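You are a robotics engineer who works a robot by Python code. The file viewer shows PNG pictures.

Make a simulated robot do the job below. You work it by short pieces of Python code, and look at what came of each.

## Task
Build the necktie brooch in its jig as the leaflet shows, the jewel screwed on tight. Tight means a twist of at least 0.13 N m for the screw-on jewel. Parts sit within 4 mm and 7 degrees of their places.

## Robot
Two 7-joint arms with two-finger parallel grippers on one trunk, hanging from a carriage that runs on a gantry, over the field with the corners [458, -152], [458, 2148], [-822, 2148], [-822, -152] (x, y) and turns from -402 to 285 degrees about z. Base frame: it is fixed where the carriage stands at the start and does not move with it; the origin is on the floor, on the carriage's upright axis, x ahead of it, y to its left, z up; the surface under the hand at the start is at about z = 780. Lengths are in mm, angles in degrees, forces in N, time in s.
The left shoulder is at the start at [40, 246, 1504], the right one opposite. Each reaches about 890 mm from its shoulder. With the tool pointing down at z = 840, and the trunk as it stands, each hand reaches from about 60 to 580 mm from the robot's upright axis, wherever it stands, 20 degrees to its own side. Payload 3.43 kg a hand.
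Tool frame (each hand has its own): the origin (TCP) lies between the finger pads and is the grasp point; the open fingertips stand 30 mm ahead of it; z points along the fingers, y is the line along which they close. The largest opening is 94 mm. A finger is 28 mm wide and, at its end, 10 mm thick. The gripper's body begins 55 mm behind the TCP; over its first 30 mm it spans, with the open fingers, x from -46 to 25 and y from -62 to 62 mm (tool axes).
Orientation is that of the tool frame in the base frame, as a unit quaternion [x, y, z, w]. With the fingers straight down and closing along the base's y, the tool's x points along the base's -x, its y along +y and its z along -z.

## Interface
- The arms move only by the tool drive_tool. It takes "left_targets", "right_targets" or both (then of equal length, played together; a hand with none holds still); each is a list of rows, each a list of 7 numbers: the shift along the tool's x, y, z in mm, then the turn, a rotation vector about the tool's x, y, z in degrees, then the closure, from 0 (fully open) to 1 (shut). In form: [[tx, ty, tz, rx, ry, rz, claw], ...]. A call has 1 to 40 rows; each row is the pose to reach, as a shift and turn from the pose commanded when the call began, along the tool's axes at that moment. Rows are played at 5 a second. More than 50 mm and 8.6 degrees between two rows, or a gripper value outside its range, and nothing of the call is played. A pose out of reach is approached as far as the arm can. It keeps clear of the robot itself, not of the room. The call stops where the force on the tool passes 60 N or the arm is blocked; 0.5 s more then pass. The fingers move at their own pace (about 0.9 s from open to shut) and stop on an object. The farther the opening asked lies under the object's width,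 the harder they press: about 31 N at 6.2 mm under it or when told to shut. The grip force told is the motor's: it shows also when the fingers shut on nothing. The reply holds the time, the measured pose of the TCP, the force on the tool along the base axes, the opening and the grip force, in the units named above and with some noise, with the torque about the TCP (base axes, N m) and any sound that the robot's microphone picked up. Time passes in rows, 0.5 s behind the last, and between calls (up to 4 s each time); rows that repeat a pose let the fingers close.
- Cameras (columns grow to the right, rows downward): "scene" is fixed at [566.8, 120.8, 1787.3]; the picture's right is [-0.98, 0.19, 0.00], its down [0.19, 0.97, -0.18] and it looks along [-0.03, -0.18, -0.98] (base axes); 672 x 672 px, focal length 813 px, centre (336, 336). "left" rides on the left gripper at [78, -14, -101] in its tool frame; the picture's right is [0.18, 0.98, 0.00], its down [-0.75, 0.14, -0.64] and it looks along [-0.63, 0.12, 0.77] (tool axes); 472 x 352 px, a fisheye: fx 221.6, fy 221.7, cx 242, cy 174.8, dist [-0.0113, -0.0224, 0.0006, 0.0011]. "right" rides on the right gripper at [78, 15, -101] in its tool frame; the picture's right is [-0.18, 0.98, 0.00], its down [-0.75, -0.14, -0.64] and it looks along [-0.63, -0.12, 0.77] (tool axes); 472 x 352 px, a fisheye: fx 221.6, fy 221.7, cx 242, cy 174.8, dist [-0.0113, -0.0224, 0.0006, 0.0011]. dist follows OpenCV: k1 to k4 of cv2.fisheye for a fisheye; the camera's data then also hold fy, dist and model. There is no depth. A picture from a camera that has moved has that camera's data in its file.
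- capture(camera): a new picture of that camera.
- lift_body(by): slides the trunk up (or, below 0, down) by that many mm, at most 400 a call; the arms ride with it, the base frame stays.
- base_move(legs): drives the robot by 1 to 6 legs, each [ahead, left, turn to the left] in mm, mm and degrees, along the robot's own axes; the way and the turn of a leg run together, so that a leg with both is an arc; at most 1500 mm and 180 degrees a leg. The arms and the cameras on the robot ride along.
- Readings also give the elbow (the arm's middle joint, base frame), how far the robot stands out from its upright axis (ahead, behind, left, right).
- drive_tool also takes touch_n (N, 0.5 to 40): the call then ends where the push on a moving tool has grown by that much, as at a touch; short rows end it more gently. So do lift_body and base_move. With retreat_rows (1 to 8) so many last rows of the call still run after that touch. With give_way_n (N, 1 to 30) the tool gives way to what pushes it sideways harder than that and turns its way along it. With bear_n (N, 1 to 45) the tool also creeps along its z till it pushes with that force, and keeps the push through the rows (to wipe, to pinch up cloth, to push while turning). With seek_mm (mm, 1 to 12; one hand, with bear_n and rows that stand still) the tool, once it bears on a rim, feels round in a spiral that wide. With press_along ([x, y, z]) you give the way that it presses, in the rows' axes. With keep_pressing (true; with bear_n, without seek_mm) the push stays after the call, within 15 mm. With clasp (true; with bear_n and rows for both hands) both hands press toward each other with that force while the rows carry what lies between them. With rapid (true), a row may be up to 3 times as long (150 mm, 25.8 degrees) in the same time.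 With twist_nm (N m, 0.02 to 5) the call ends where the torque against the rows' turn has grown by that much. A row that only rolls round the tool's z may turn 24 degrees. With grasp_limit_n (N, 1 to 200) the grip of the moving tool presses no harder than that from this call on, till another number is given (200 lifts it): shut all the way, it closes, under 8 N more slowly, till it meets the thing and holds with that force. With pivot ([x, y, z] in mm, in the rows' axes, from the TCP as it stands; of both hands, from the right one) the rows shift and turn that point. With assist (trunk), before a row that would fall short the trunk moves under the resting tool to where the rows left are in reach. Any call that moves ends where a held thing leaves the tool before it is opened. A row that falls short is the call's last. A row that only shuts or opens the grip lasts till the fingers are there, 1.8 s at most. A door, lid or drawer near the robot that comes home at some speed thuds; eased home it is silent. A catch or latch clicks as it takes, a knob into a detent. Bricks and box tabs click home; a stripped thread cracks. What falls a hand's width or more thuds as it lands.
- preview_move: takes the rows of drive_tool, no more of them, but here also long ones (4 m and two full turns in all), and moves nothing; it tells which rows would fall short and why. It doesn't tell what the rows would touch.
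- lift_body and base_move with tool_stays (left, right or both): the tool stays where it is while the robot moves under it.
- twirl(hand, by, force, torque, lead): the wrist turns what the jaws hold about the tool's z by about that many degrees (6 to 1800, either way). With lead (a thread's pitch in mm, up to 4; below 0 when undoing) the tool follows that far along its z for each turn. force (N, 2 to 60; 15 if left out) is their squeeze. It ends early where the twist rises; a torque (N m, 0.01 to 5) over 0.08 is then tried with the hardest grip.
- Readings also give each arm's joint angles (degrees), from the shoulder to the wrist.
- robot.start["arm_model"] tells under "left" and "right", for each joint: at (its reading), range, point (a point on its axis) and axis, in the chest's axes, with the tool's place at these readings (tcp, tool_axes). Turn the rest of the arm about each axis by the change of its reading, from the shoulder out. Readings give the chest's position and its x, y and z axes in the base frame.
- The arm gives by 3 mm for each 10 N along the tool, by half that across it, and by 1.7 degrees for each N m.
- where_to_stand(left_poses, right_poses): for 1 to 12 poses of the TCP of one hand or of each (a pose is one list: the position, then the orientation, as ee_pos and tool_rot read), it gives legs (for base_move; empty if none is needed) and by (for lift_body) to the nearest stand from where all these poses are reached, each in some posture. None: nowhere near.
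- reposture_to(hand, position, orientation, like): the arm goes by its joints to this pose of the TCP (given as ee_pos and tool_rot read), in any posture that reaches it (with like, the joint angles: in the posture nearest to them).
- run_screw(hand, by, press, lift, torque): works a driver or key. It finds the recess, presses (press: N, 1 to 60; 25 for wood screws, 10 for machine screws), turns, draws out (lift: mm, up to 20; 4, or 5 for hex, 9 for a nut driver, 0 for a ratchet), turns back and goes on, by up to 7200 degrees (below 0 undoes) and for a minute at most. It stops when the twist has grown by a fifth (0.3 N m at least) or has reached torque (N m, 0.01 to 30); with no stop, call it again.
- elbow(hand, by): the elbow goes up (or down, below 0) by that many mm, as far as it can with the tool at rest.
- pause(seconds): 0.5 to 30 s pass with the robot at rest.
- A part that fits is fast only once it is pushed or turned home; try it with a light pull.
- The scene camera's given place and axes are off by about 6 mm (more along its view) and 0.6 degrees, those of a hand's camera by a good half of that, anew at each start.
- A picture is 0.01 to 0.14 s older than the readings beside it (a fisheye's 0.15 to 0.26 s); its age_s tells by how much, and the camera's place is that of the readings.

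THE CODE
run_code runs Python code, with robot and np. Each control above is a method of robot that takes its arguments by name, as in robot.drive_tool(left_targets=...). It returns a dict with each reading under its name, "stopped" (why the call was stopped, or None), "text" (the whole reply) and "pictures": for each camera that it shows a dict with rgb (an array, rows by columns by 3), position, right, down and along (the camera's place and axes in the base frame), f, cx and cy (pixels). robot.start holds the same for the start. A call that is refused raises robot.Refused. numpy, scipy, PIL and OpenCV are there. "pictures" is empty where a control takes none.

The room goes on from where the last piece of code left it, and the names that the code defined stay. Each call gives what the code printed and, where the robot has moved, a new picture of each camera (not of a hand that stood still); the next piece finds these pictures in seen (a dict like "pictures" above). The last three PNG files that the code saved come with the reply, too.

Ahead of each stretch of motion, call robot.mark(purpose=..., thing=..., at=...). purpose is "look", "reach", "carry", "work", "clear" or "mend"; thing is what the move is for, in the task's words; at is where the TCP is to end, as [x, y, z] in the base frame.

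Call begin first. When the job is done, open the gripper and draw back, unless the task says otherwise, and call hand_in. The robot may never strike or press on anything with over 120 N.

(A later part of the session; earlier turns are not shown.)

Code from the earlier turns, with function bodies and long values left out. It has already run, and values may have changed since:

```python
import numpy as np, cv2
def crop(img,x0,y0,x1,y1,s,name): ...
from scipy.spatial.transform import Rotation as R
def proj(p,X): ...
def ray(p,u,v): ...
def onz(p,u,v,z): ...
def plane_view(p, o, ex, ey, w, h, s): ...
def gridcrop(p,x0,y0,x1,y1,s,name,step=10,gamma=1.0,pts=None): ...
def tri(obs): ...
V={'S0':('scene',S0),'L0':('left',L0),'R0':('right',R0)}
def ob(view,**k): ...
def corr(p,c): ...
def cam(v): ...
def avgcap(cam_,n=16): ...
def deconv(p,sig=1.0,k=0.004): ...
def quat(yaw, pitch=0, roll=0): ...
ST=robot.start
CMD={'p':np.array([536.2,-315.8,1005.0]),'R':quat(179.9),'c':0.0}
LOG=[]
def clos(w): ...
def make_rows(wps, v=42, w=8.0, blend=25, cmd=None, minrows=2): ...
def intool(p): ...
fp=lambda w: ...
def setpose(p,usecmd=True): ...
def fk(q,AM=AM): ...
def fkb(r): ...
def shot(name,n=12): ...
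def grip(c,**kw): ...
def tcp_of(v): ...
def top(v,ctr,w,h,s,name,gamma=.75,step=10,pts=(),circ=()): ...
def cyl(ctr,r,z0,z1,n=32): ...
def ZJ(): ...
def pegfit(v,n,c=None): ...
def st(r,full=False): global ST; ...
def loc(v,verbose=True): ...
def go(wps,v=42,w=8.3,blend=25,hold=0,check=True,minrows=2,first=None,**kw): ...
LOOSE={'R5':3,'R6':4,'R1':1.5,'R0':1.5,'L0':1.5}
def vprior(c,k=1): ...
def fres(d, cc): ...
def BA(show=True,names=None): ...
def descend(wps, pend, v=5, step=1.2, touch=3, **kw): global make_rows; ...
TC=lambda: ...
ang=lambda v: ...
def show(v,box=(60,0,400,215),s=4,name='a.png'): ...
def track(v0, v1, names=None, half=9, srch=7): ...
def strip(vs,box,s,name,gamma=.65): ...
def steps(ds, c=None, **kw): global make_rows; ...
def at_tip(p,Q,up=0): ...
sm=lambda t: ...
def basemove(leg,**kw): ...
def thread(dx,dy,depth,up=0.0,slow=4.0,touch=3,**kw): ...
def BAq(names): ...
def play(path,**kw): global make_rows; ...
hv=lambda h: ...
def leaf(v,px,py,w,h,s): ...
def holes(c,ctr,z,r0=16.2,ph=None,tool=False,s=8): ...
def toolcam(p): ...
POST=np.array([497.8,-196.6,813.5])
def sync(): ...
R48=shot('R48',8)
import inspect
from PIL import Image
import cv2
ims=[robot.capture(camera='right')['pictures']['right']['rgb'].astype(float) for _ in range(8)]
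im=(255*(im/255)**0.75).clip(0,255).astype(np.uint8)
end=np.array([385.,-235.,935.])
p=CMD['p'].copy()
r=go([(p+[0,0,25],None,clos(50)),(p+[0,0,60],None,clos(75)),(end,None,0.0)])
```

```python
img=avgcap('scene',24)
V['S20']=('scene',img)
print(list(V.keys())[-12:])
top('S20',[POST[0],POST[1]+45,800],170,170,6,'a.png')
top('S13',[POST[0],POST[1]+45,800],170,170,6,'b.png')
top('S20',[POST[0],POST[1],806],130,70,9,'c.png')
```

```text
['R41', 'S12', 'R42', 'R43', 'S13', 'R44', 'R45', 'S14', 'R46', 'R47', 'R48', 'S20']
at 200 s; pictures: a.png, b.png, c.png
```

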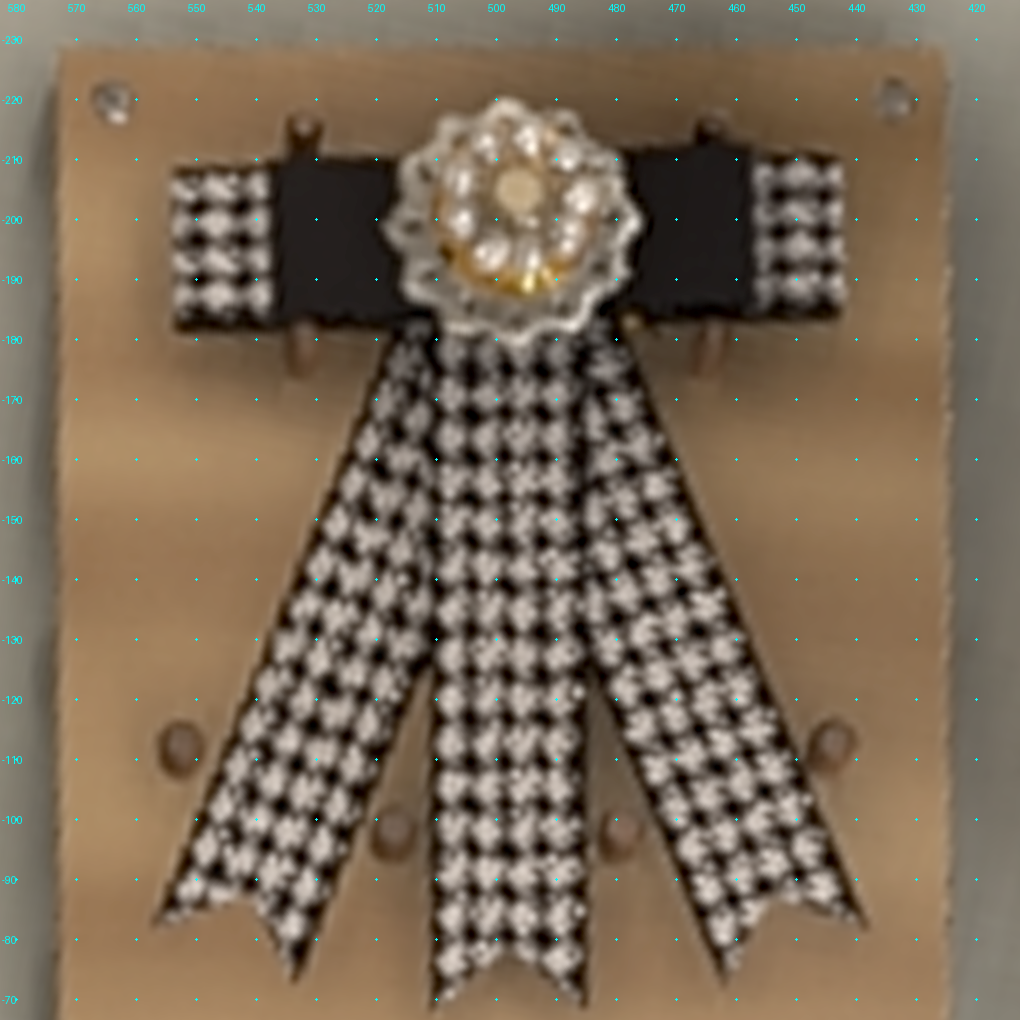

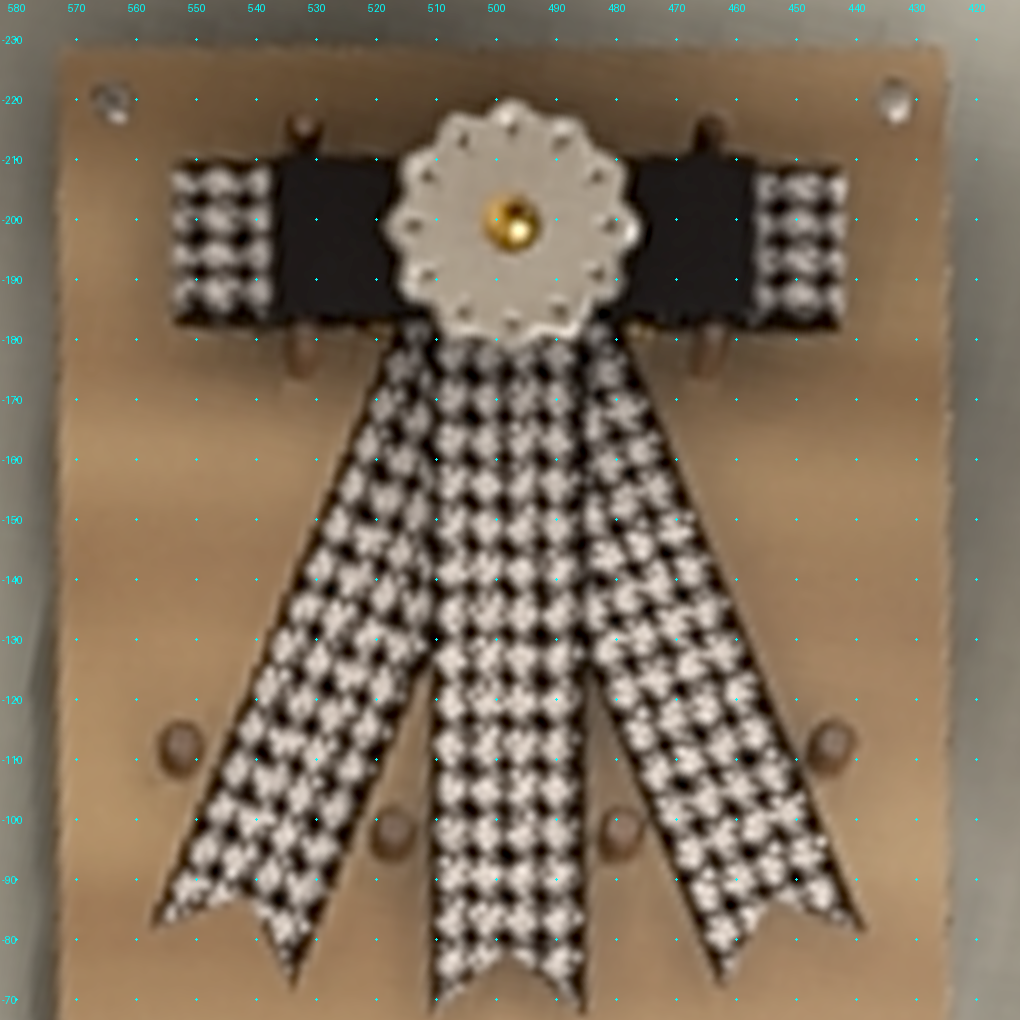

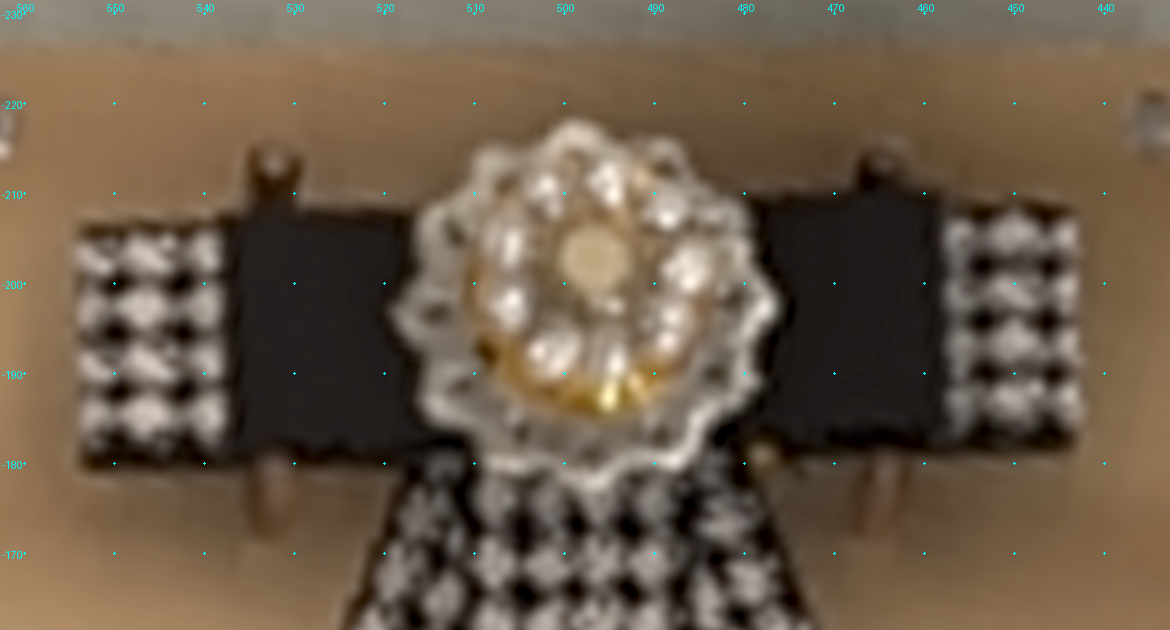

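```python
print(list(V.keys()))
try:
    print(holes(cam('S20'),POST[:2],807))
    print(holes(cam('S13'),POST[:2],807))
except Exception as e: print('holes',e)
S=[k for k in V if k.startswith('S')]
tiles=[]
for k in S:
    top(k,[POST[0],POST[1],788.7],80,50,5,'t.png')
    t=np.array(Image.open('t.png').convert('RGB')).copy()
    cv2.putText(t,k,(40,240),cv2.FONT_HERSHEY_SIMPLEX,0.8,(255,0,0),2)
    tiles.append(t)
while len(tiles)%4: tiles.append(np.zeros_like(tiles[0]))
M=np.vstack([np.hstack(tiles[i:i+4]) for i in range(0,len(tiles),4)])
Image.fromarray(M).save('t.png')
```

```text
['S0', 'L0', 'R0', 'R1', 'R2', 'R3', 'R4', 'R5', 'R6', 'R7', 'R8', 'R9', 'R10', 'R11', 'R12', 'S4', 'R13', 'R14', 'R15', 'R16', 'R17', 'R18', 'S5', 'R19', 'R20', 'R21', 'R22', 'S6', 'R23', 'R24', 'R25', 'R26', 'R27', 'R28', 'R29', 'R30', 'R31', 'S8', 'R32', 'R33', 'R34', 'R35', 'R36', 'S10', 'R37', 'S9', 'S7', 'R38', 'S11', 'R39', 'R40', 'R41', 'S12', 'R42', 'R43', 'S13', 'R44', 'R45', 'S14', 'R46', 'R47', 'R48', 'S20']
(array([ 497.67, -197.05]), np.float64(16.206), np.float64(2.4), np.float64(0.41))
(array([ 497.77, -196.39]), np.float64(16.107), np.float64(-0.0), np.float64(0.18))
at 200 s; pictures: t.png
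```

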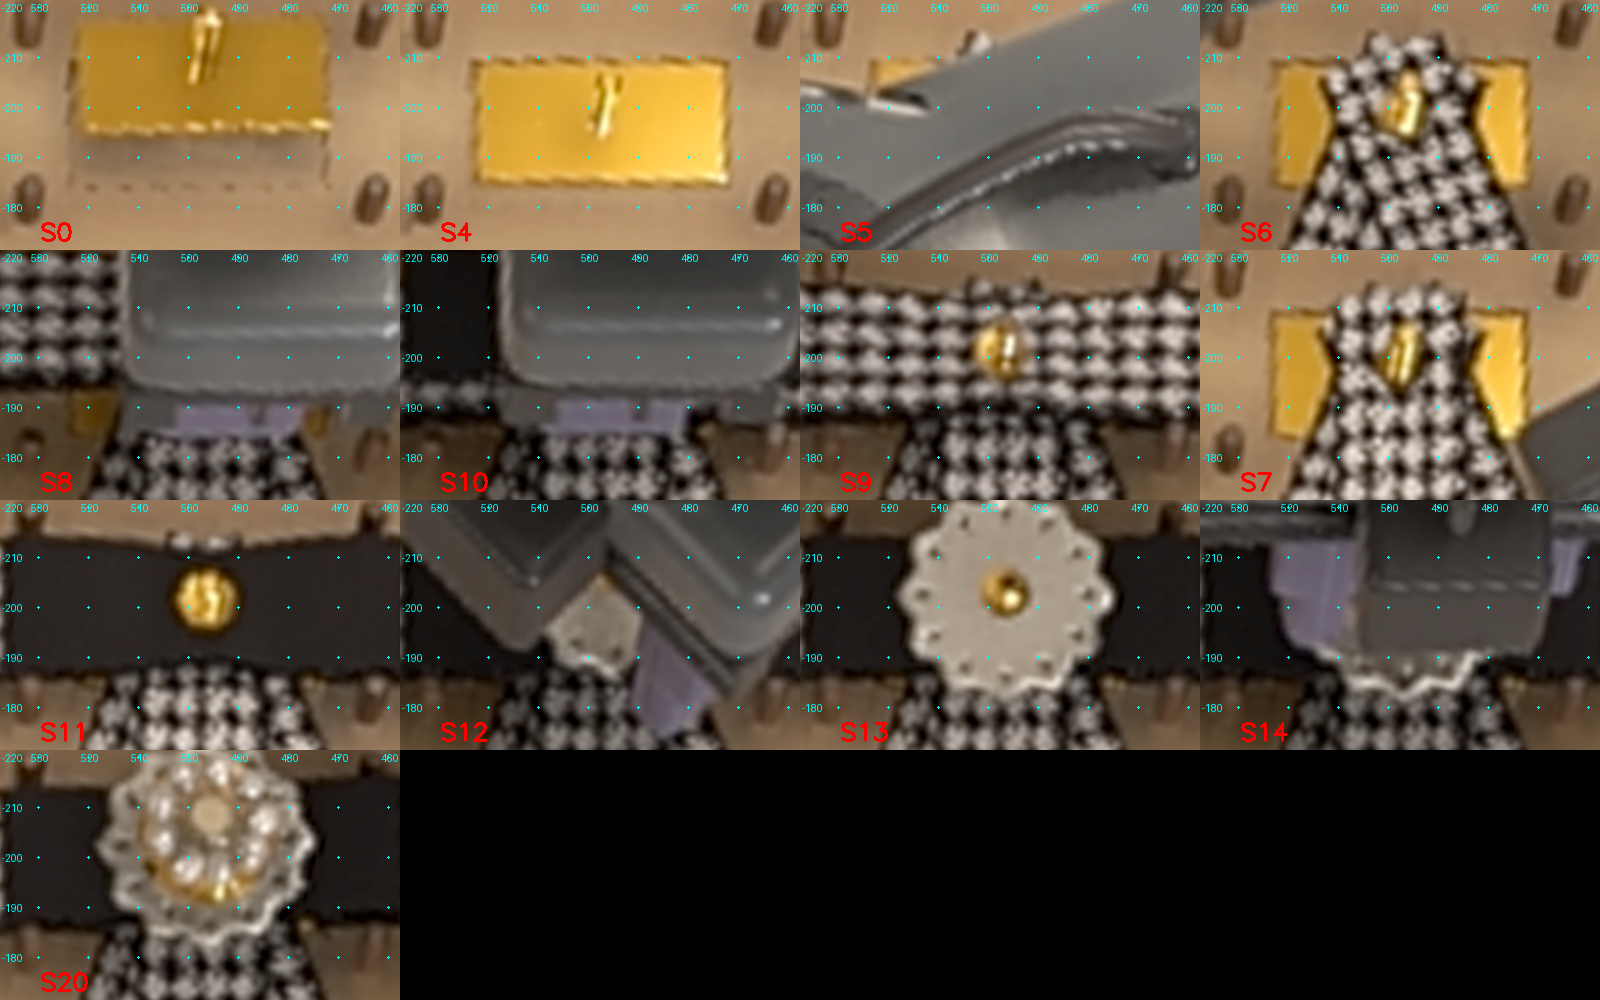

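```python
g=[(k,type(v).__name__) for k,v in globals().items() if not k.startswith('_')]
print(g)
tiles=[]
for k in ['R44','R45','R46','R47','R48']:
    c=cam(k)
    print(k,{kk:(np.round(vv,3).tolist() if kk in('position','along','right') else None) for kk,vv in c.items() if kk in('position','along','right')}, list(c.keys()))
    im=np.asarray(c['rgb']).astype(float)
    im=(255*(im/255)**0.7).clip(0,255).astype(np.uint8)[85:195,175:315]
    t=cv2.resize(im,None,fx=4.5,fy=4.5,interpolation=cv2.INTER_CUBIC)
    cv2.putText(t,k,(10,30),cv2.FONT_HERSHEY_SIMPLEX,0.9,(255,0,0),2)
    tiles.append(t)
tiles.append(np.zeros_like(tiles[0]))
Image.fromarray(np.vstack([np.hstack(tiles[:3]),np.hstack(tiles[3:])])).save('a.png')
```

```text
[('robot', 'Robot'), ('np', 'module'), ('seen', 'dict'), ('cv2', 'module'), ('Image', 'module'), ('P', 'dict'), ('k', 'str'), ('v', 'str'), ('crop', 'function'), ('sc', 'ndarray'), ('R', 'type'), ('avgcap', 'function'), ('proj', 'function'), ('ray', 'function'), ('onz', 'function'), ('plane_view', 'function'), ('S0', 'dict'), ('R0', 'dict'), ('L0', 'dict'), ('n', 'int'), ('uv', 'tuple'), ('ImageDraw', 'module'), ('gridcrop', 'function'), ('tri', 'function'), ('least_squares', 'function'), ('V', 'dict'), ('O', 'dict'), ('ob', 'function'), ('corr', 'function'), ('CC', 'dict'), ('SIG', 'dict'), ('PT', 'dict'), ('VC', 'dict'), ('EXTRA', 'list'), ('cam', 'function'), ('BA', 'function'), ('time', 'module'), ('t', 'ndarray'), ('Rr', 'dict'), ('deconv', 'function'), ('s', 'dict'), ('r_', 'dict'), ('l', 'dict'), ('d', 'ndarray'), ('quat', 'function'), ('poses', 'list'), ('ST', 'dict'), ('st', 'function'), ('r', 'dict'), ('R1', 'dict'), ('up', 'ndarray'), ('Slerp', 'type'), ('gaussian_filter1d', 'function'), ('CMD', 'dict'), ('LOG', 'list'), ('clos', 'function'),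 ('make_rows', 'function'), ('go', 'function'), ('shot', 'function'), ('R2', 'dict'), ('inspect', 'module'), ('intool', 'function'), ('T2', 'dict'), ('T0', 'dict'), ('tc', 'dict'), ('fp', 'function'), ('S1', 'dict'), ('Mn', 'ndarray'), ('U_', 'ndarray'), ('W_', 'ndarray'), ('TN', 'dict'), ('setpose', 'function'), ('p', 'ndarray'), ('q', 'dict'), ('FO', 'list'), ('AM', 'dict'), ('fk', 'function'), ('fkb', 'function'), ('grip', 'function'), ('R3', 'dict'), ('c', 'dict'), ('z', 'int'), ('tcp_of', 'function'), ('top', 'function'), ('p0', 'ndarray'), ('R4', 'dict'), ('pk', 'ndarray'), ('R5', 'dict'), ('S2', 'dict'), ('R6', 'dict'), ('P_', 'ndarray'), ('Q_', 'Rotation'), ('JC', 'ndarray'), ('zt', 'float64'), ('vprior', 'function'), ('gaussian_filter', 'function'), ('map_coordinates', 'function'), ('ndshift', 'function'), ('cyl', 'function'), ('ZJ', 'function'), ('pegfit', 'function'), ('o', 'tuple'), ('R7', 'dict'), ('loc', 'function'), ('S3', 'dict'), ('R8', 'dict'), ('R9', 'dict'), ('e3', 'ndarray'), ('ta', 'ndarray'), ('tb', 'ndarray'), ('tm', 'ndarray'), ('u', 'ndarray'), ('yaw', 'float64'), ('g', 'ndarray'), ('R10', 'dict'), ('S4', 'dict'), ('LOOSE', 'dict'), ('fres', 'function'), ('Q', 'Rotation'), ('at_tip', 'function'), ('rows1', 'list'), ('path1', 'list'), ('descend', 'function'), ('R11', 'dict'), ('R12', 'dict'), ('TC', 'function'), ('E', 'ndarray'), ('ang', 'function'), ('aL', 'float64'), ('aC', 'float64'), ('aR', 'float64'), ('cs_', 'ndarray'), ('POST', 'ndarray'), ('tgt', 'ndarray'), ('R13', 'dict'), ('JP', 'list'), ('show', 'function'), ('zj', 'float64'), ('qq', 'list'), ('ctr', 'ndarray'), ('track', 'function'), ('R14', 'dict'), ('R15', 'dict'), ('strip', 'function'), ('steps', 'function'), ('thread', 'function'), ('R16', 'dict'), ('R17', 'dict'), ('yaw2', 'float64'),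 ('Q2', 'Rotation'), ('g2', 'ndarray'), ('TIP', 'float'), ('R18', 'dict'), ('S5', 'dict'), ('gt', 'ndarray'), ('off', 'ndarray'), ('R19', 'dict'), ('R20', 'dict'), ('R21', 'dict'), ('e', 'ndarray'), ('R22', 'dict'), ('e1', 'ndarray'), ('u1', 'ndarray'), ('yaw1', 'float64'), ('g1', 'ndarray'), ('wps', 'list'), ('rows', 'list'), ('path', 'list'), ('sm', 'function'), ('lrows', 'list'), ('S6', 'dict'), ('basemove', 'function'), ('Q1', 'Rotation'), ('R23', 'dict'), ('R24', 'dict'), ('ez', 'ndarray'), ('R25', 'dict'), ('R26', 'dict'), ('up_', 'float64'), ('R27', 'dict'), ('ub', 'ndarray'), ('yawb', 'float64'), ('Qb', 'Rotation'), ('gb', 'ndarray'), ('R28', 'dict'), ('S7', 'dict'), ('BAq', 'function'), ('R29', 'dict'), ('R30', 'dict'), ('rowsA', 'list'), ('cmdB', 'dict'), ('play', 'function'), ('R31', 'dict'), ('S8', 'dict'), ('a', 'ndarray'), ('b', 'ndarray'), ('R32', 'dict'), ('uk', 'ndarray'), ('yawk', 'float64'), ('pk_', 'float64'), ('Qk', 'Rotation'), ('hv', 'function'), ('R33', 'dict'), ('S9', 'dict'), ('dQ', 'Rotation'), ('Qk2', 'Rotation'), ('Qt', 'Rotation'), ('R34', 'dict'), ('R35', 'dict'), ('R36', 'dict'), ('S10', 'dict'), ('R37', 'dict'), ('lo', 'ndarray'), ('leaf', 'function'), ('A8', 'ndarray'), ('B8', 'ndarray'), ('Ql', 'Rotation'), ('gl', 'ndarray'), ('R38', 'dict'), ('S11', 'dict'), ('R39', 'dict'), ('R40', 'dict'), ('holes', 'function'), ('toolcam', 'function'), ('phs', 'float64'), ('yl', 'float64'), ('R41', 'dict'), ('S12', 'dict'), ('R42', 'dict'), ('Qj', 'Rotation'), ('gj', 'ndarray'), ('R43', 'dict'), ('S13', 'dict'), ('R44', 'dict'), ('R45', 'dict'), ('S14', 'dict'), ('EJ', 'ndarray'), ('tilt', 'ndarray'), ('Qn', 'Rotation'), ('b0', 'ndarray'), ('R46', 'dict'), ('angs', 'list'), ('z0', 'ndarray'), ('sync', 'function'), ('R47', 'dict'), ('R48', 'dict'), ('ims',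 'list'), ('im', 'ndarray'), ('end', 'ndarray'), ('img', 'dict'), ('S', 'list'), ('tiles', 'list'), ('M', 'ndarray')]
R44 {'position': [438.397, -333.833, 913.857], 'right': [-0.552, 0.834, 0.003], 'along': [0.535, 0.357, -0.766]} ['position', 'right', 'down', 'along', 'f', 'cx', 'cy', 'fy', 'dist', 'model', 'age_s', 'rgb', 'f32', 'sd', 'noise', 'tcp', 'Rt', 'cmd', 'st', 'raw', 'P', 'Q', 'pf', 'pc']
R45 {'position': [484.127, -276.481, 956.469], 'right': [-0.984, 0.181, 0.004], 'along': [0.114, 0.64, -0.76]} ['position', 'right', 'down', 'along', 'f', 'cx', 'cy', 'fy', 'dist', 'model', 'age_s', 'rgb', 'f32', 'sd', 'noise', 'tcp', 'Rt', 'cmd', 'st', 'raw', 'P', 'Q', 'pf', 'pc']
R46 {'position': [483.044, -275.943, 951.161], 'right': [-0.983, 0.182, -0.005], 'along': [0.121, 0.631, -0.766]} ['position', 'right', 'down', 'along', 'f', 'cx', 'cy', 'fy', 'dist', 'model', 'age_s', 'rgb', 'f32', 'sd', 'noise', 'tcp', 'Rt', 'cmd', 'st', 'raw', 'P', 'Q', 'pf', 'pc']
R47 {'position': [551.728, -138.906, 947.52], 'right': [0.75, -0.662, -0.015], 'along': [-0.433, -0.473, -0.767]} ['position', 'right', 'down', 'along', 'f', 'cx', 'cy', 'fy', 'dist', 'model', 'age_s', 'rgb', 'f32', 'sd', 'noise', 'tcp', 'Rt', 'cmd', 'st', 'raw', 'P', 'Q', 'pf', 'pc']
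R48 {'position': [545.077, -133.231, 946.382], 'right': [0.797, -0.605, 0.0], 'along': [-0.389, -0.513, -0.765]} ['position', 'right', 'down', 'along', 'f', 'cx', 'cy', 'fy', 'dist', 'model', 'age_s', 'rgb', 'f32', 'sd', 'noise', 'tcp', 'Rt', 'cmd', 'st', 'raw', 'P', 'Q', 'pf', 'pc']
at 200 s; pictures: a.png
```

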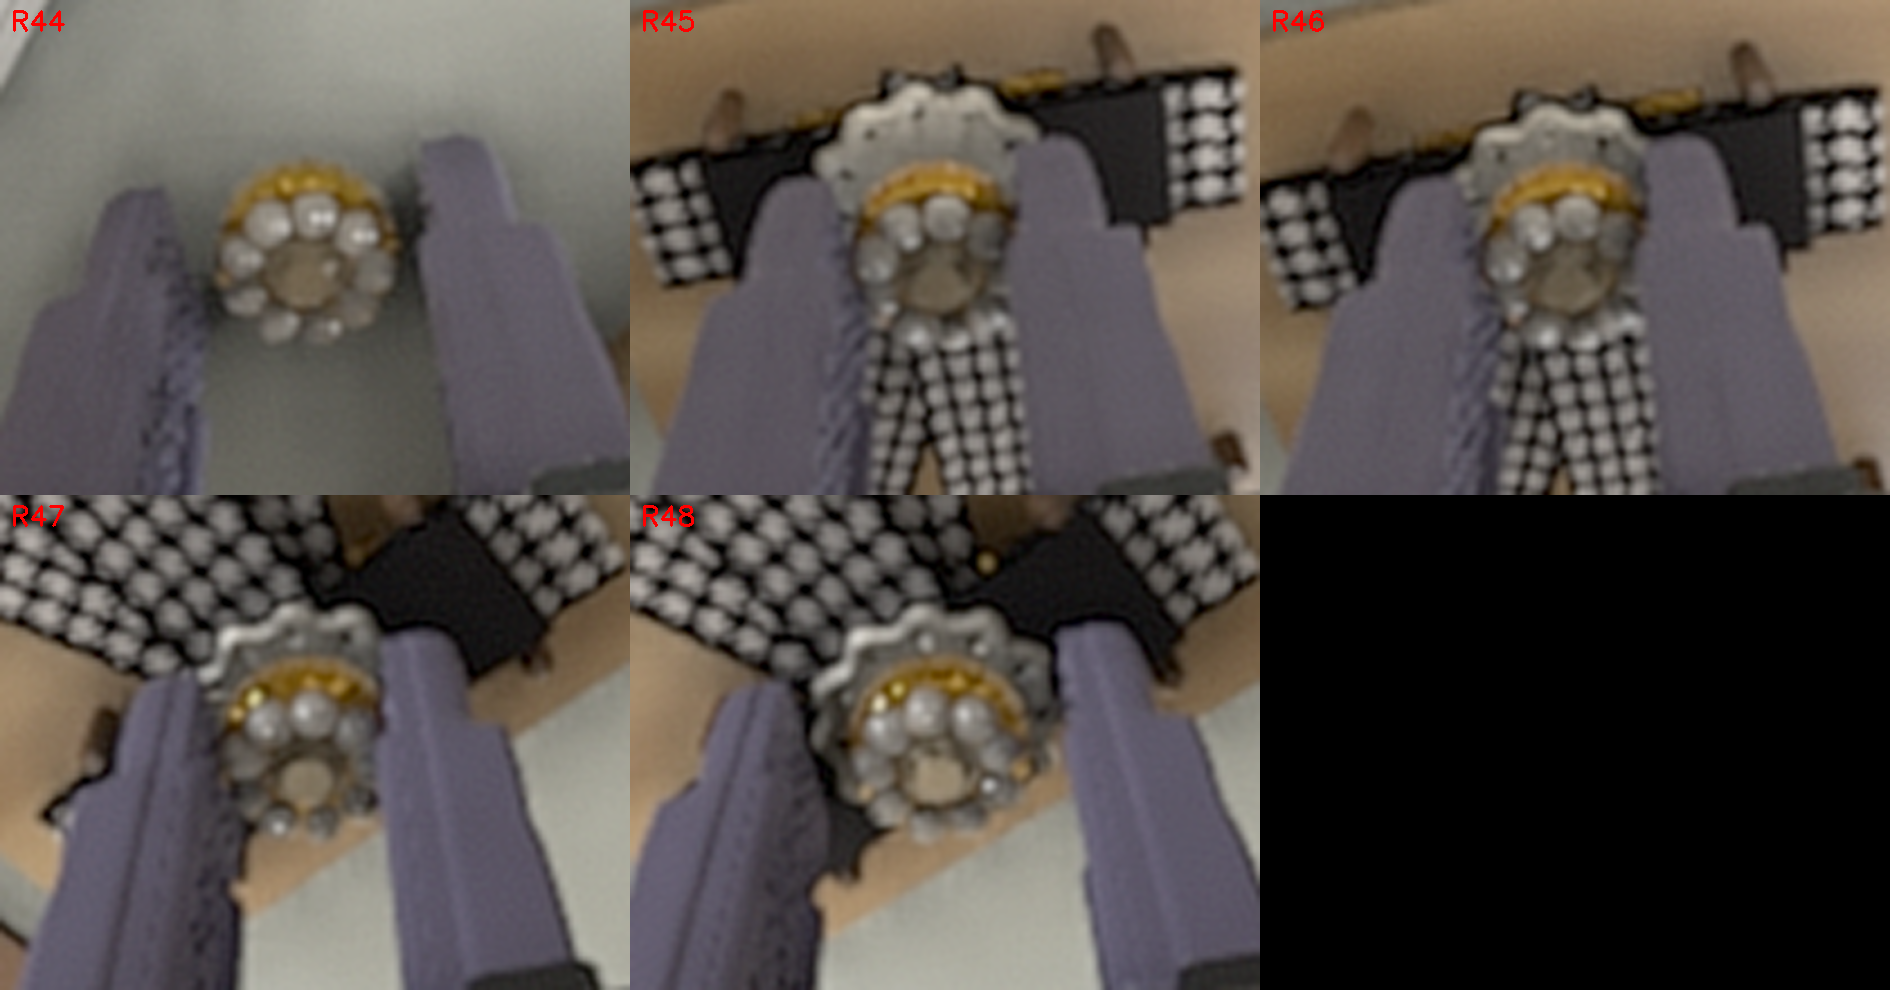

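```python
print(len(LOG), type(LOG[-1]))
for L in LOG[-10:]:
    if isinstance(L,dict):
        print({k:L[k] for k in L if k.startswith('right_') and k not in('right_elbow','right_joint angles') or k in('clock','stopped')})
    else: print(str(L)[:600])
for k in ['R44','R45','R46','R47','R48']:
    s_=cam(k)['st']
    print(k,{kk:s_[kk] for kk in s_ if kk in('clock','right_ee_pos','right_opening','right_ft_force','right_torque','right_grasp_force','stopped')}, cam(k)['P'])
```

```text
4 <class 'numpy.ndarray'>
[-0.9  0.4 -1.3]
[0.7 1.6 0.9]
[-1.7 -1.3 -1.1]
[-0.1 -0.1 -0.9]
R44 {'stopped': None, 'clock': 131.2, 'right_ee_pos': [504.6, -288.7, 811.8], 'right_ft_force': [-0.3, -0.1, -0.4], 'right_torque': [0.0, 0.0, 0.02], 'right_opening': 37.6, 'right_grasp_force': 0.1} [ 504.70942293 -289.29852187  811.43476305]
R45 {'stopped': None, 'clock': 135.1, 'right_ee_pos': [497.4, -196.7, 855.4], 'right_ft_force': [-0.6, -0.2, 0.0], 'right_torque': [-0.01, 0.02, 0.03], 'right_opening': 26.3, 'right_grasp_force': 17.7} [ 497.59844909 -196.96607427  854.62047766]
R46 {'stopped': "stopped in row 10 (right hand): the force on the tool changed by as much as was asked; the commanded pose now lies on the row's line, as far along as the tool got", 'clock': 137.7, 'right_ee_pos': [497.7, -197.6, 847.9], 'right_ft_force': [0.6, 0.4, -1.0], 'right_torque': [0.0, 0.0, 0.02], 'right_opening': 26.3, 'right_grasp_force': 18.0} [ 497.83801609 -197.60639327  848.27999225]
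R47 {'stopped': None, 'clock': 141.3, 'right_ee_pos': [497.0, -195.5, 846.3], 'right_ft_force': [-0.7, 0.1, 0.0], 'right_torque': [0.04, 0.05, -0.03], 'right_opening': 26.3, 'right_grasp_force': 17.4} [ 497.71406921 -196.29718978  846.14181242]
R48 {'stopped': 'it turns too hard, or the strokes slip, at about 0.29 N m', 'clock': 198.6, 'right_ee_pos': [497.7, -196.9, 843.9], 'right_ft_force': [-0.3, 0.0, -0.6], 'right_torque': [-0.03, 0.01, -0.03], 'right_opening': 41.2, 'right_grasp_force': 0.2} [ 497.12930235 -197.28884035  843.7901623 ]
at 200 s; pictures: none, as the robot has not moved
```

```python
R49=shot('R49')
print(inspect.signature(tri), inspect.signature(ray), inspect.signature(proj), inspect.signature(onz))
def tile(k,ctr,w=50,s=10):
    top(k,ctr,w,w,s,'t.png',step=5)
    t=np.array(Image.open('t.png').convert('RGB')).copy()
    cv2.putText(t,k,(40,w*s-10),cv2.FONT_HERSHEY_SIMPLEX,0.8,(255,0,0),2)
    return t
A=[tile(k,[504.5,-289,790.4]) for k in ['S0','R43','R44']]
B=[tile(k,[497.7,-197,823]) for k in ['S20','R48','R49']]
Image.fromarray(np.vstack([np.hstack(A),np.hstack(B)])).save('t.png')
```

```text
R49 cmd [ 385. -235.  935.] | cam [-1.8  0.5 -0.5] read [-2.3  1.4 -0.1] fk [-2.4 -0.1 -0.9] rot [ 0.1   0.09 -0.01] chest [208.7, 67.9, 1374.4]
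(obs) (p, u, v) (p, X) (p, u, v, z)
at 200 s; pictures: t.png
```

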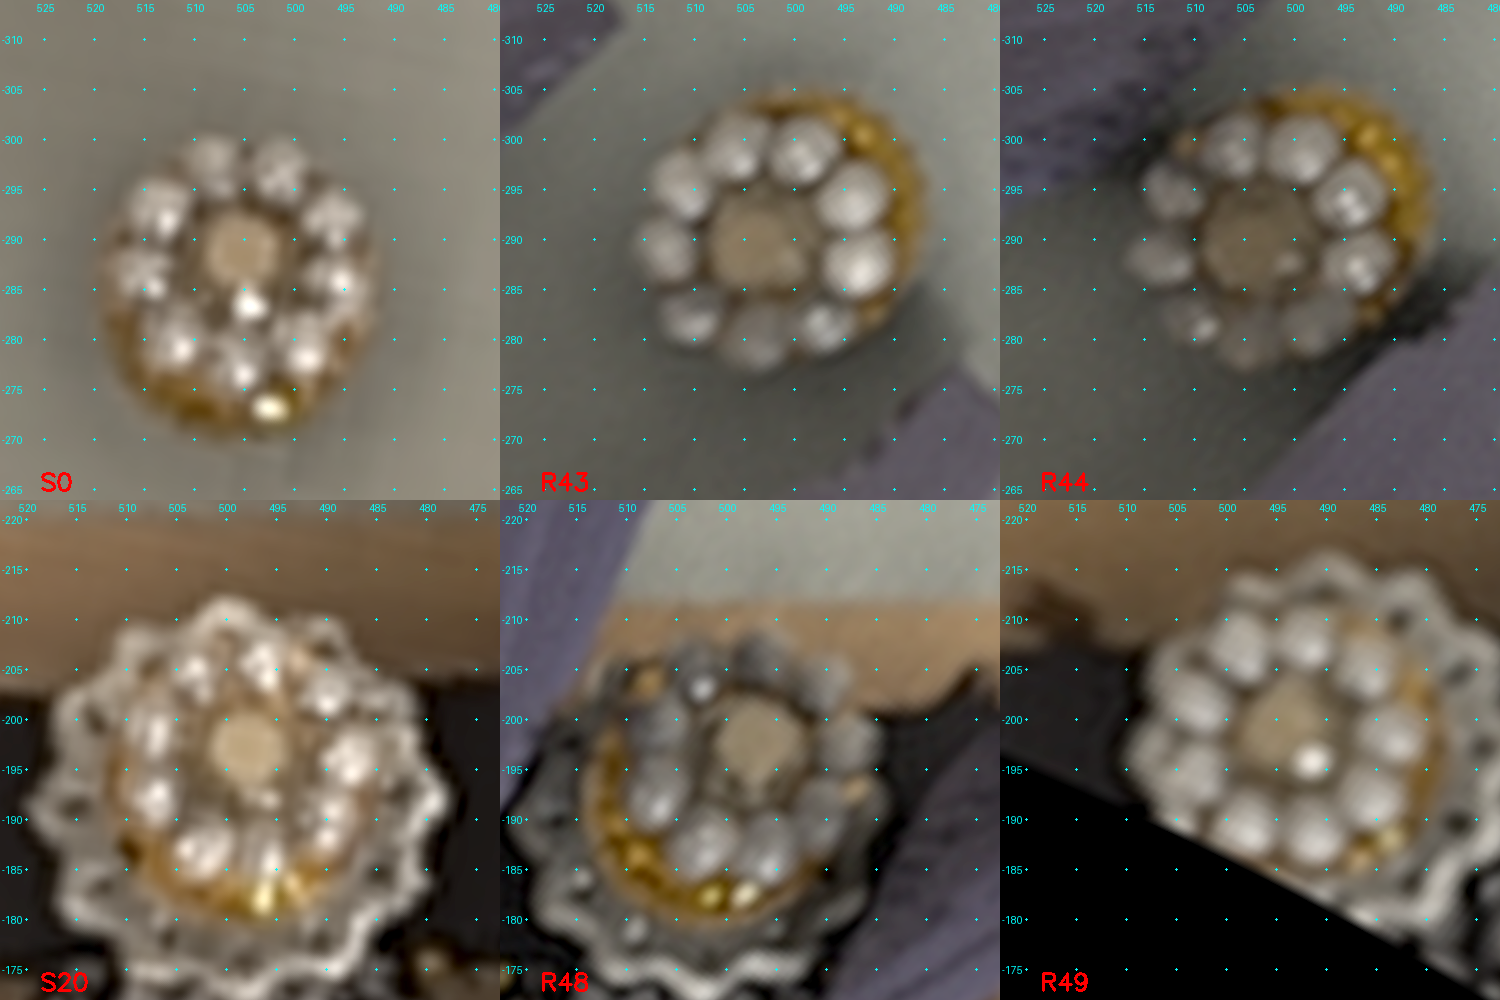

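```python
F={'S20':(497.8,-197.3),'R48':(496.8,-197.6),'R49':(493.4,-199.2)}
for k,f in F.items():
    c=cam(k); C=np.array(c['position'])
    try:
        h=holes(c,np.array(f),807)
    except Exception as e:
        print(k,e); continue
    d=(np.array(f)-C[:2])/(C[2]-823)   # shift in xy per mm down
    dz=(h[0]-np.array(f))@d/(d@d)
    print(k,h,'facet z',823-dz,'resid',np.array(f)+d*dz-h[0])
B=[tile(k,[497.7,-197,807],56,9) for k in ['R47','R48','R49']]
Image.fromarray(np.hstack(B)).save('t.png')
```

```text
S20 (array([ 497.67, -197.09]), np.float64(16.234), np.float64(2.4), np.float64(0.43)) facet z 823.5267132860248 resid [ 0.16651252 -0.03467782]
R48 (array([ 497.07, -197.71]), np.float64(16.246), np.float64(4.2), np.float64(0.75)) facet z 823.1134748201744 resid [-0.22559961  0.16920031]
R49 (array([ 493.78, -199.2 ]), np.float64(16.124), np.float64(28.6), np.float64(0.7)) facet z 821.9104206419514 resid [-0.06476749 -0.14288743]
at 200 s; pictures: t.png
```

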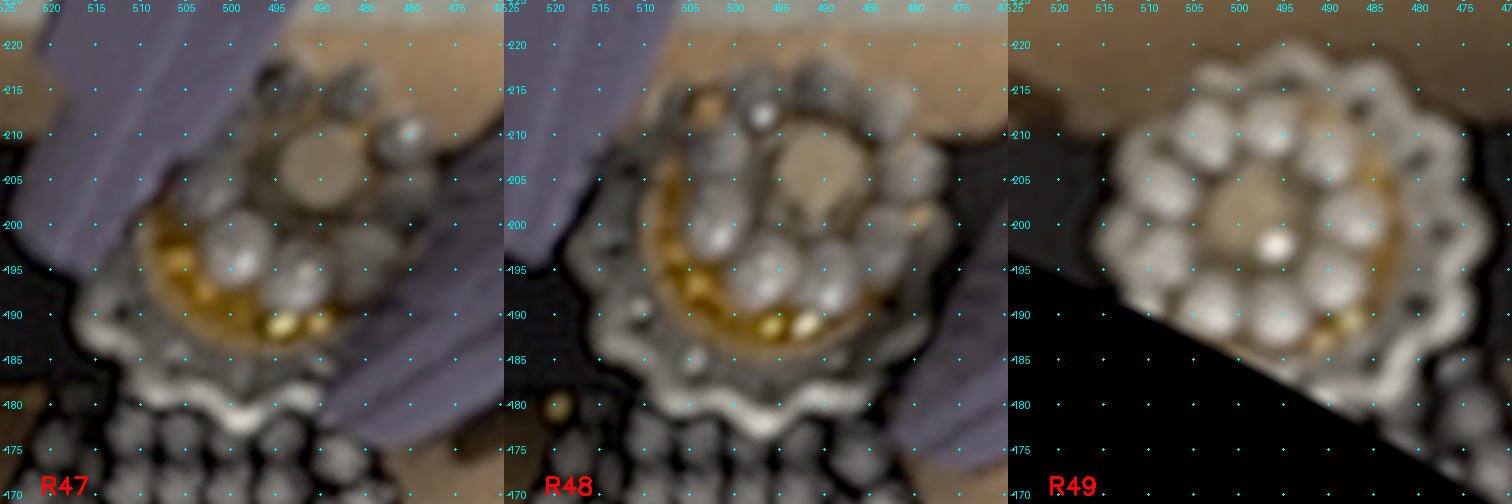

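```python
tg=np.array([497.7,-197.0,844.2])
robot.mark(purpose='reach',thing='jewel',at=tg.tolist())
r=go([(tg+[0,0,45],None,clos(44)),(tg,None,clos(40))],hold=1)
R50=shot('R50')
B=[tile(k,[497.7,-197,823],56,9) for k in ['R48','R50']]
Image.fromarray(np.hstack(B)).save('t.png')
print(cam('R50')['P'],cam('R48')['P'])
tiles=[]
for k in ['R47','R48','R50']:
    im=np.asarray(cam(k)['rgb']).astype(float)
    im=(255*(im/255)**0.7).clip(0,255).astype(np.uint8)[85:195,175:315]
    tiles.append(cv2.resize(im,None,fx=4.5,fy=4.5,interpolation=cv2.INTER_CUBIC))
Image.fromarray(np.hstack(tiles)).save('a.png')
```

```text
stopped: None | t 202.2 pos [496.4, -198.3, 844.1] yaw 63.4 F [-0.8, 0.0, -1.2] T [0.0, 0.02, 0.02] open 51.8 grip 0.0 q [-20.8, 7.5, -11.6, 114.2, 52.2, -93.5, 78.0] elbow [157.4, -215.5, 1048.4] {"right joints allow a turn about the tool's z of": [110.0, -270.0]}
rows 7 fk-cmd [-1.7 -2.  -0.4]
R50 cmd [ 497.7 -197.   844.2] | cam [-1.7 -0.7 -1.5] read [-1.3 -1.3 -0.1] fk [-1.7 -2.  -0.4] rot [0.1  0.06 0.02] chest [208.7, 67.8, 1374.4]
[ 496.42488666 -198.17656533  843.71274035] [ 497.12930235 -197.28884035  843.7901623 ]
at 202 s; pictures: scene, right, t.png, a.png
```

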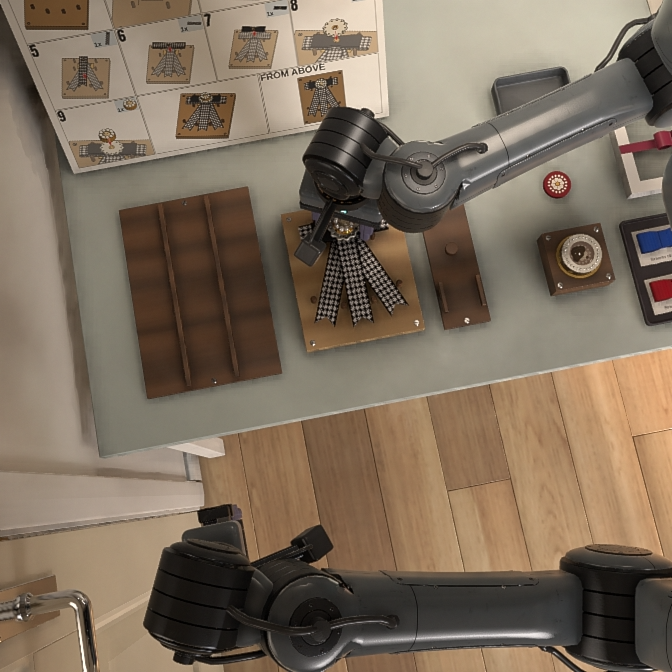

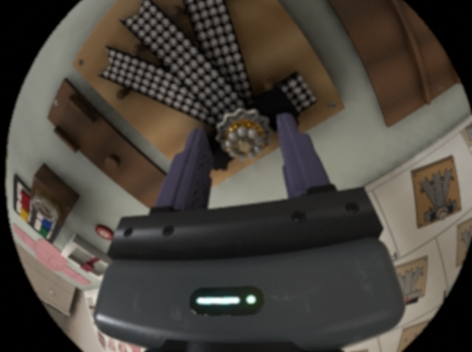

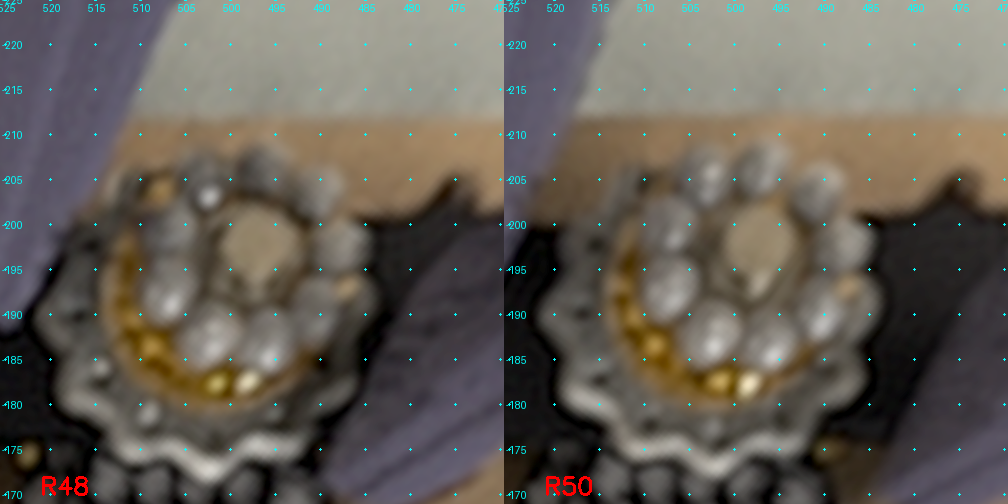

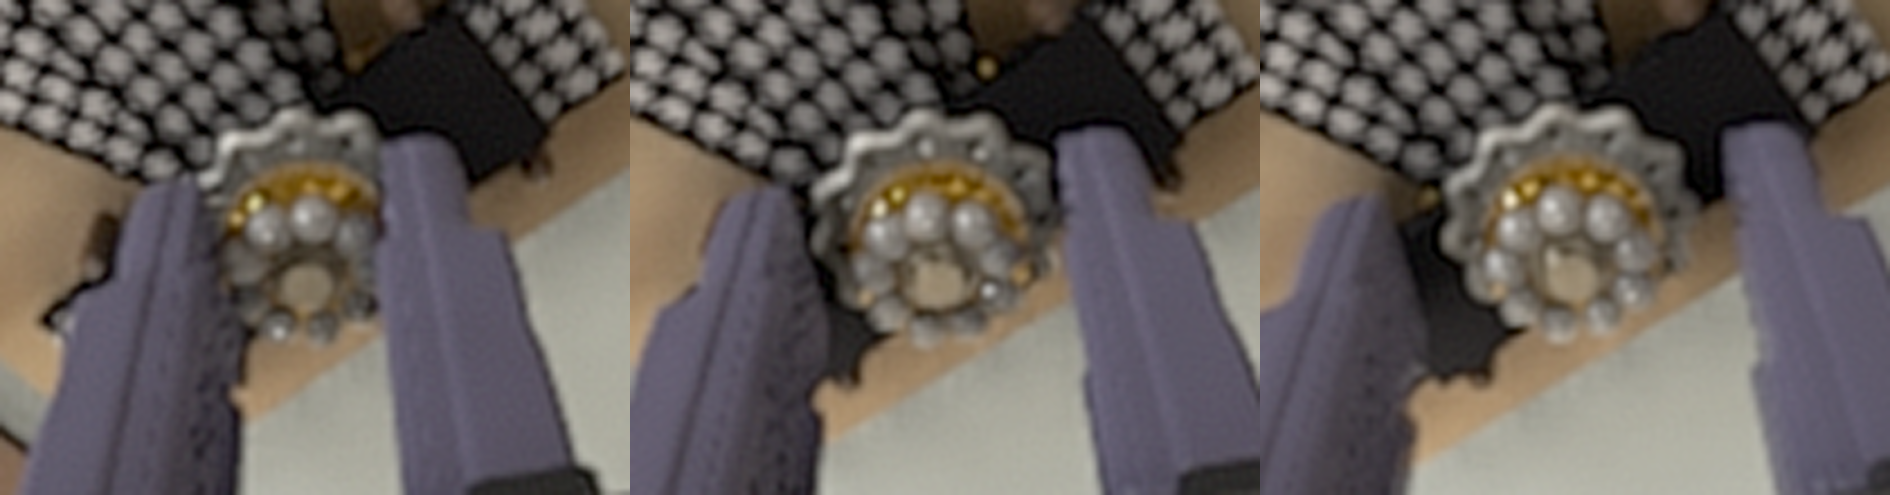

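```python
dt=CMD['R'].inv().apply([1.0,0.8,0.2])
r=robot.drive_tool(right_targets=[[*dt,0,0,0,clos(40)],[*dt,0,0,0,1.0],[*dt,0,0,0,1.0]],grasp_limit_n=14)
def pr(r): print({k:r[k] for k in r if k.startswith('right_') and k not in('right_elbow',) or k in('clock','stopped') or 'sound' in k or 'hear' in k})
pr(r)
CMD['p']=CMD['p']+[1.0,0.8,0.2]; CMD['c']=1.0
```

```text
{'stopped': None, 'clock': 203.8, 'right_ee_pos': [497.6, -196.8, 843.9], 'right_tool_rot': [0.85, 0.527, 0.0, -0.001], 'right_ft_force': [0.5, 0.5, -0.6], 'right_mean force': [-0.14, -0.28, 0.39], 'right_torque': [-0.02, -0.02, 0.05], 'right_opening': 26.5, 'right_grasp_force': 11.7, 'right_joint angles': [-20.5, 7.7, -12.0, 114.0, 52.2, -93.8, 78.4]}
at 204 s; pictures: scene, right
```

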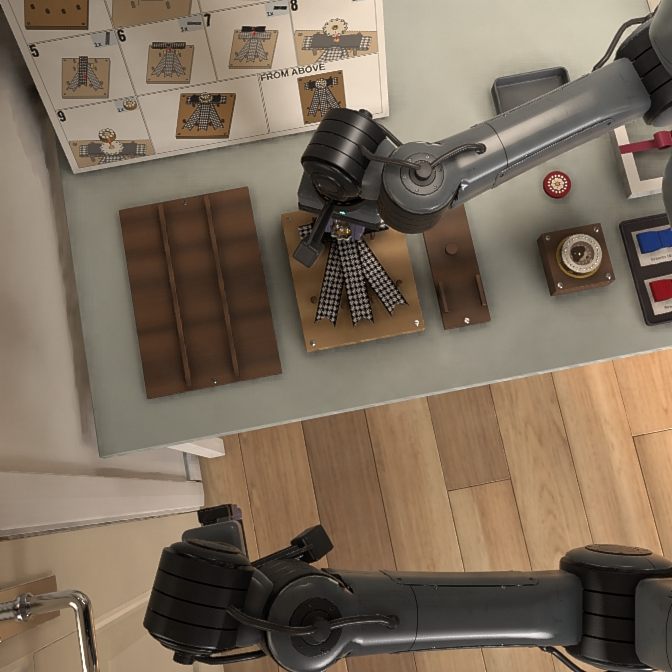

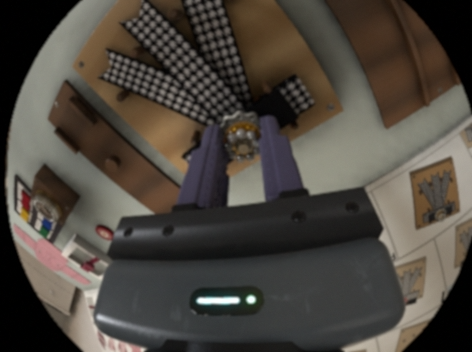

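```python
def tq(n=12):
    T=[];
    for _ in range(n):
        q_=robot.capture(camera='right')
        if 'right_torque' in q_: T.append(q_['right_torque'])
    return (np.round(np.mean(T,0),3),np.round(np.std(T,0),3)) if T else None
print('before',tq())
A_=avgcap('right',8)
robot.mark(purpose='work',thing='jewel',at=[497.6,-196.8,843.9])
r=robot.drive_tool(right_targets=[[0,0,0.003*1.2*i,0,0,1.2*i,1.0] for i in range(1,41)],twist_nm=0.2)
print(r['text'])
x_=R.from_quat(r['right_tool_rot']).apply([1,0,0]); print('yaw',np.degrees(np.arctan2(x_[1],x_[0])))
print('after',tq())
B_=avgcap('right',8)
tiles=[]
for c in [A_,B_]:
    im=np.asarray(c['rgb']).astype(float)
    im=(255*(im/255)**0.7).clip(0,255).astype(np.uint8)[60:195,160:330]
    tiles.append(cv2.resize(im,None,fx=5,fy=5,interpolation=cv2.INTER_CUBIC))
Image.fromarray(np.hstack(tiles)).save('a.png')
```

```text
before None
clock: 216.5
left_ee_pos: [681.4, 177.9, 971.5]
left_tool_rot: [-0.001, 1.0, 0.001, 0.0]
left_ft_force: [0.7, -1.1, 0.4]
left_torque: [0.04, 0.01, 0.02]
left_opening: 93.9
left_grasp_force: 0.0
left_joint angles: [11.9, -7.5, -12.1, 99.1, -12.0, -112.9, 24.5]
left_elbow: [346.8, 266.9, 1052.8]
right_ee_pos: [497.7, -196.5, 844.3]
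right_tool_rot: [0.991, 0.133, 0.001, 0.002]
right_ft_force: [0.5, 0.1, -0.1]
right_torque: [0.0, -0.03, 0.04]
right_opening: 26.4
right_grasp_force: 15.4
right_joint angles: [-17.6, 11.5, -17.6, 112.5, 67.3, -95.3, 117.8]
right_elbow: [178.7, -238.2, 1047.9]
right joints allow a turn about the tool's z of: [60.0, -310.0]
trunk travel left (down, up): [-607.0, 174.0]
robot x, y, heading: [208.9, 69.9, 0.3]
stands out: [524.0, 100.0, 310.0, 371.0]
chest position: [208.9, 67.7, 1374.5]
chest axes: [[1.0, 0.0018, 0.0002], [-0.0018, 1.0, -0.0001], [-0.0002, 0.0001, 1.0]]
yaw 15.287915367771786
after None
at 216 s; pictures: scene, right, a.png
```

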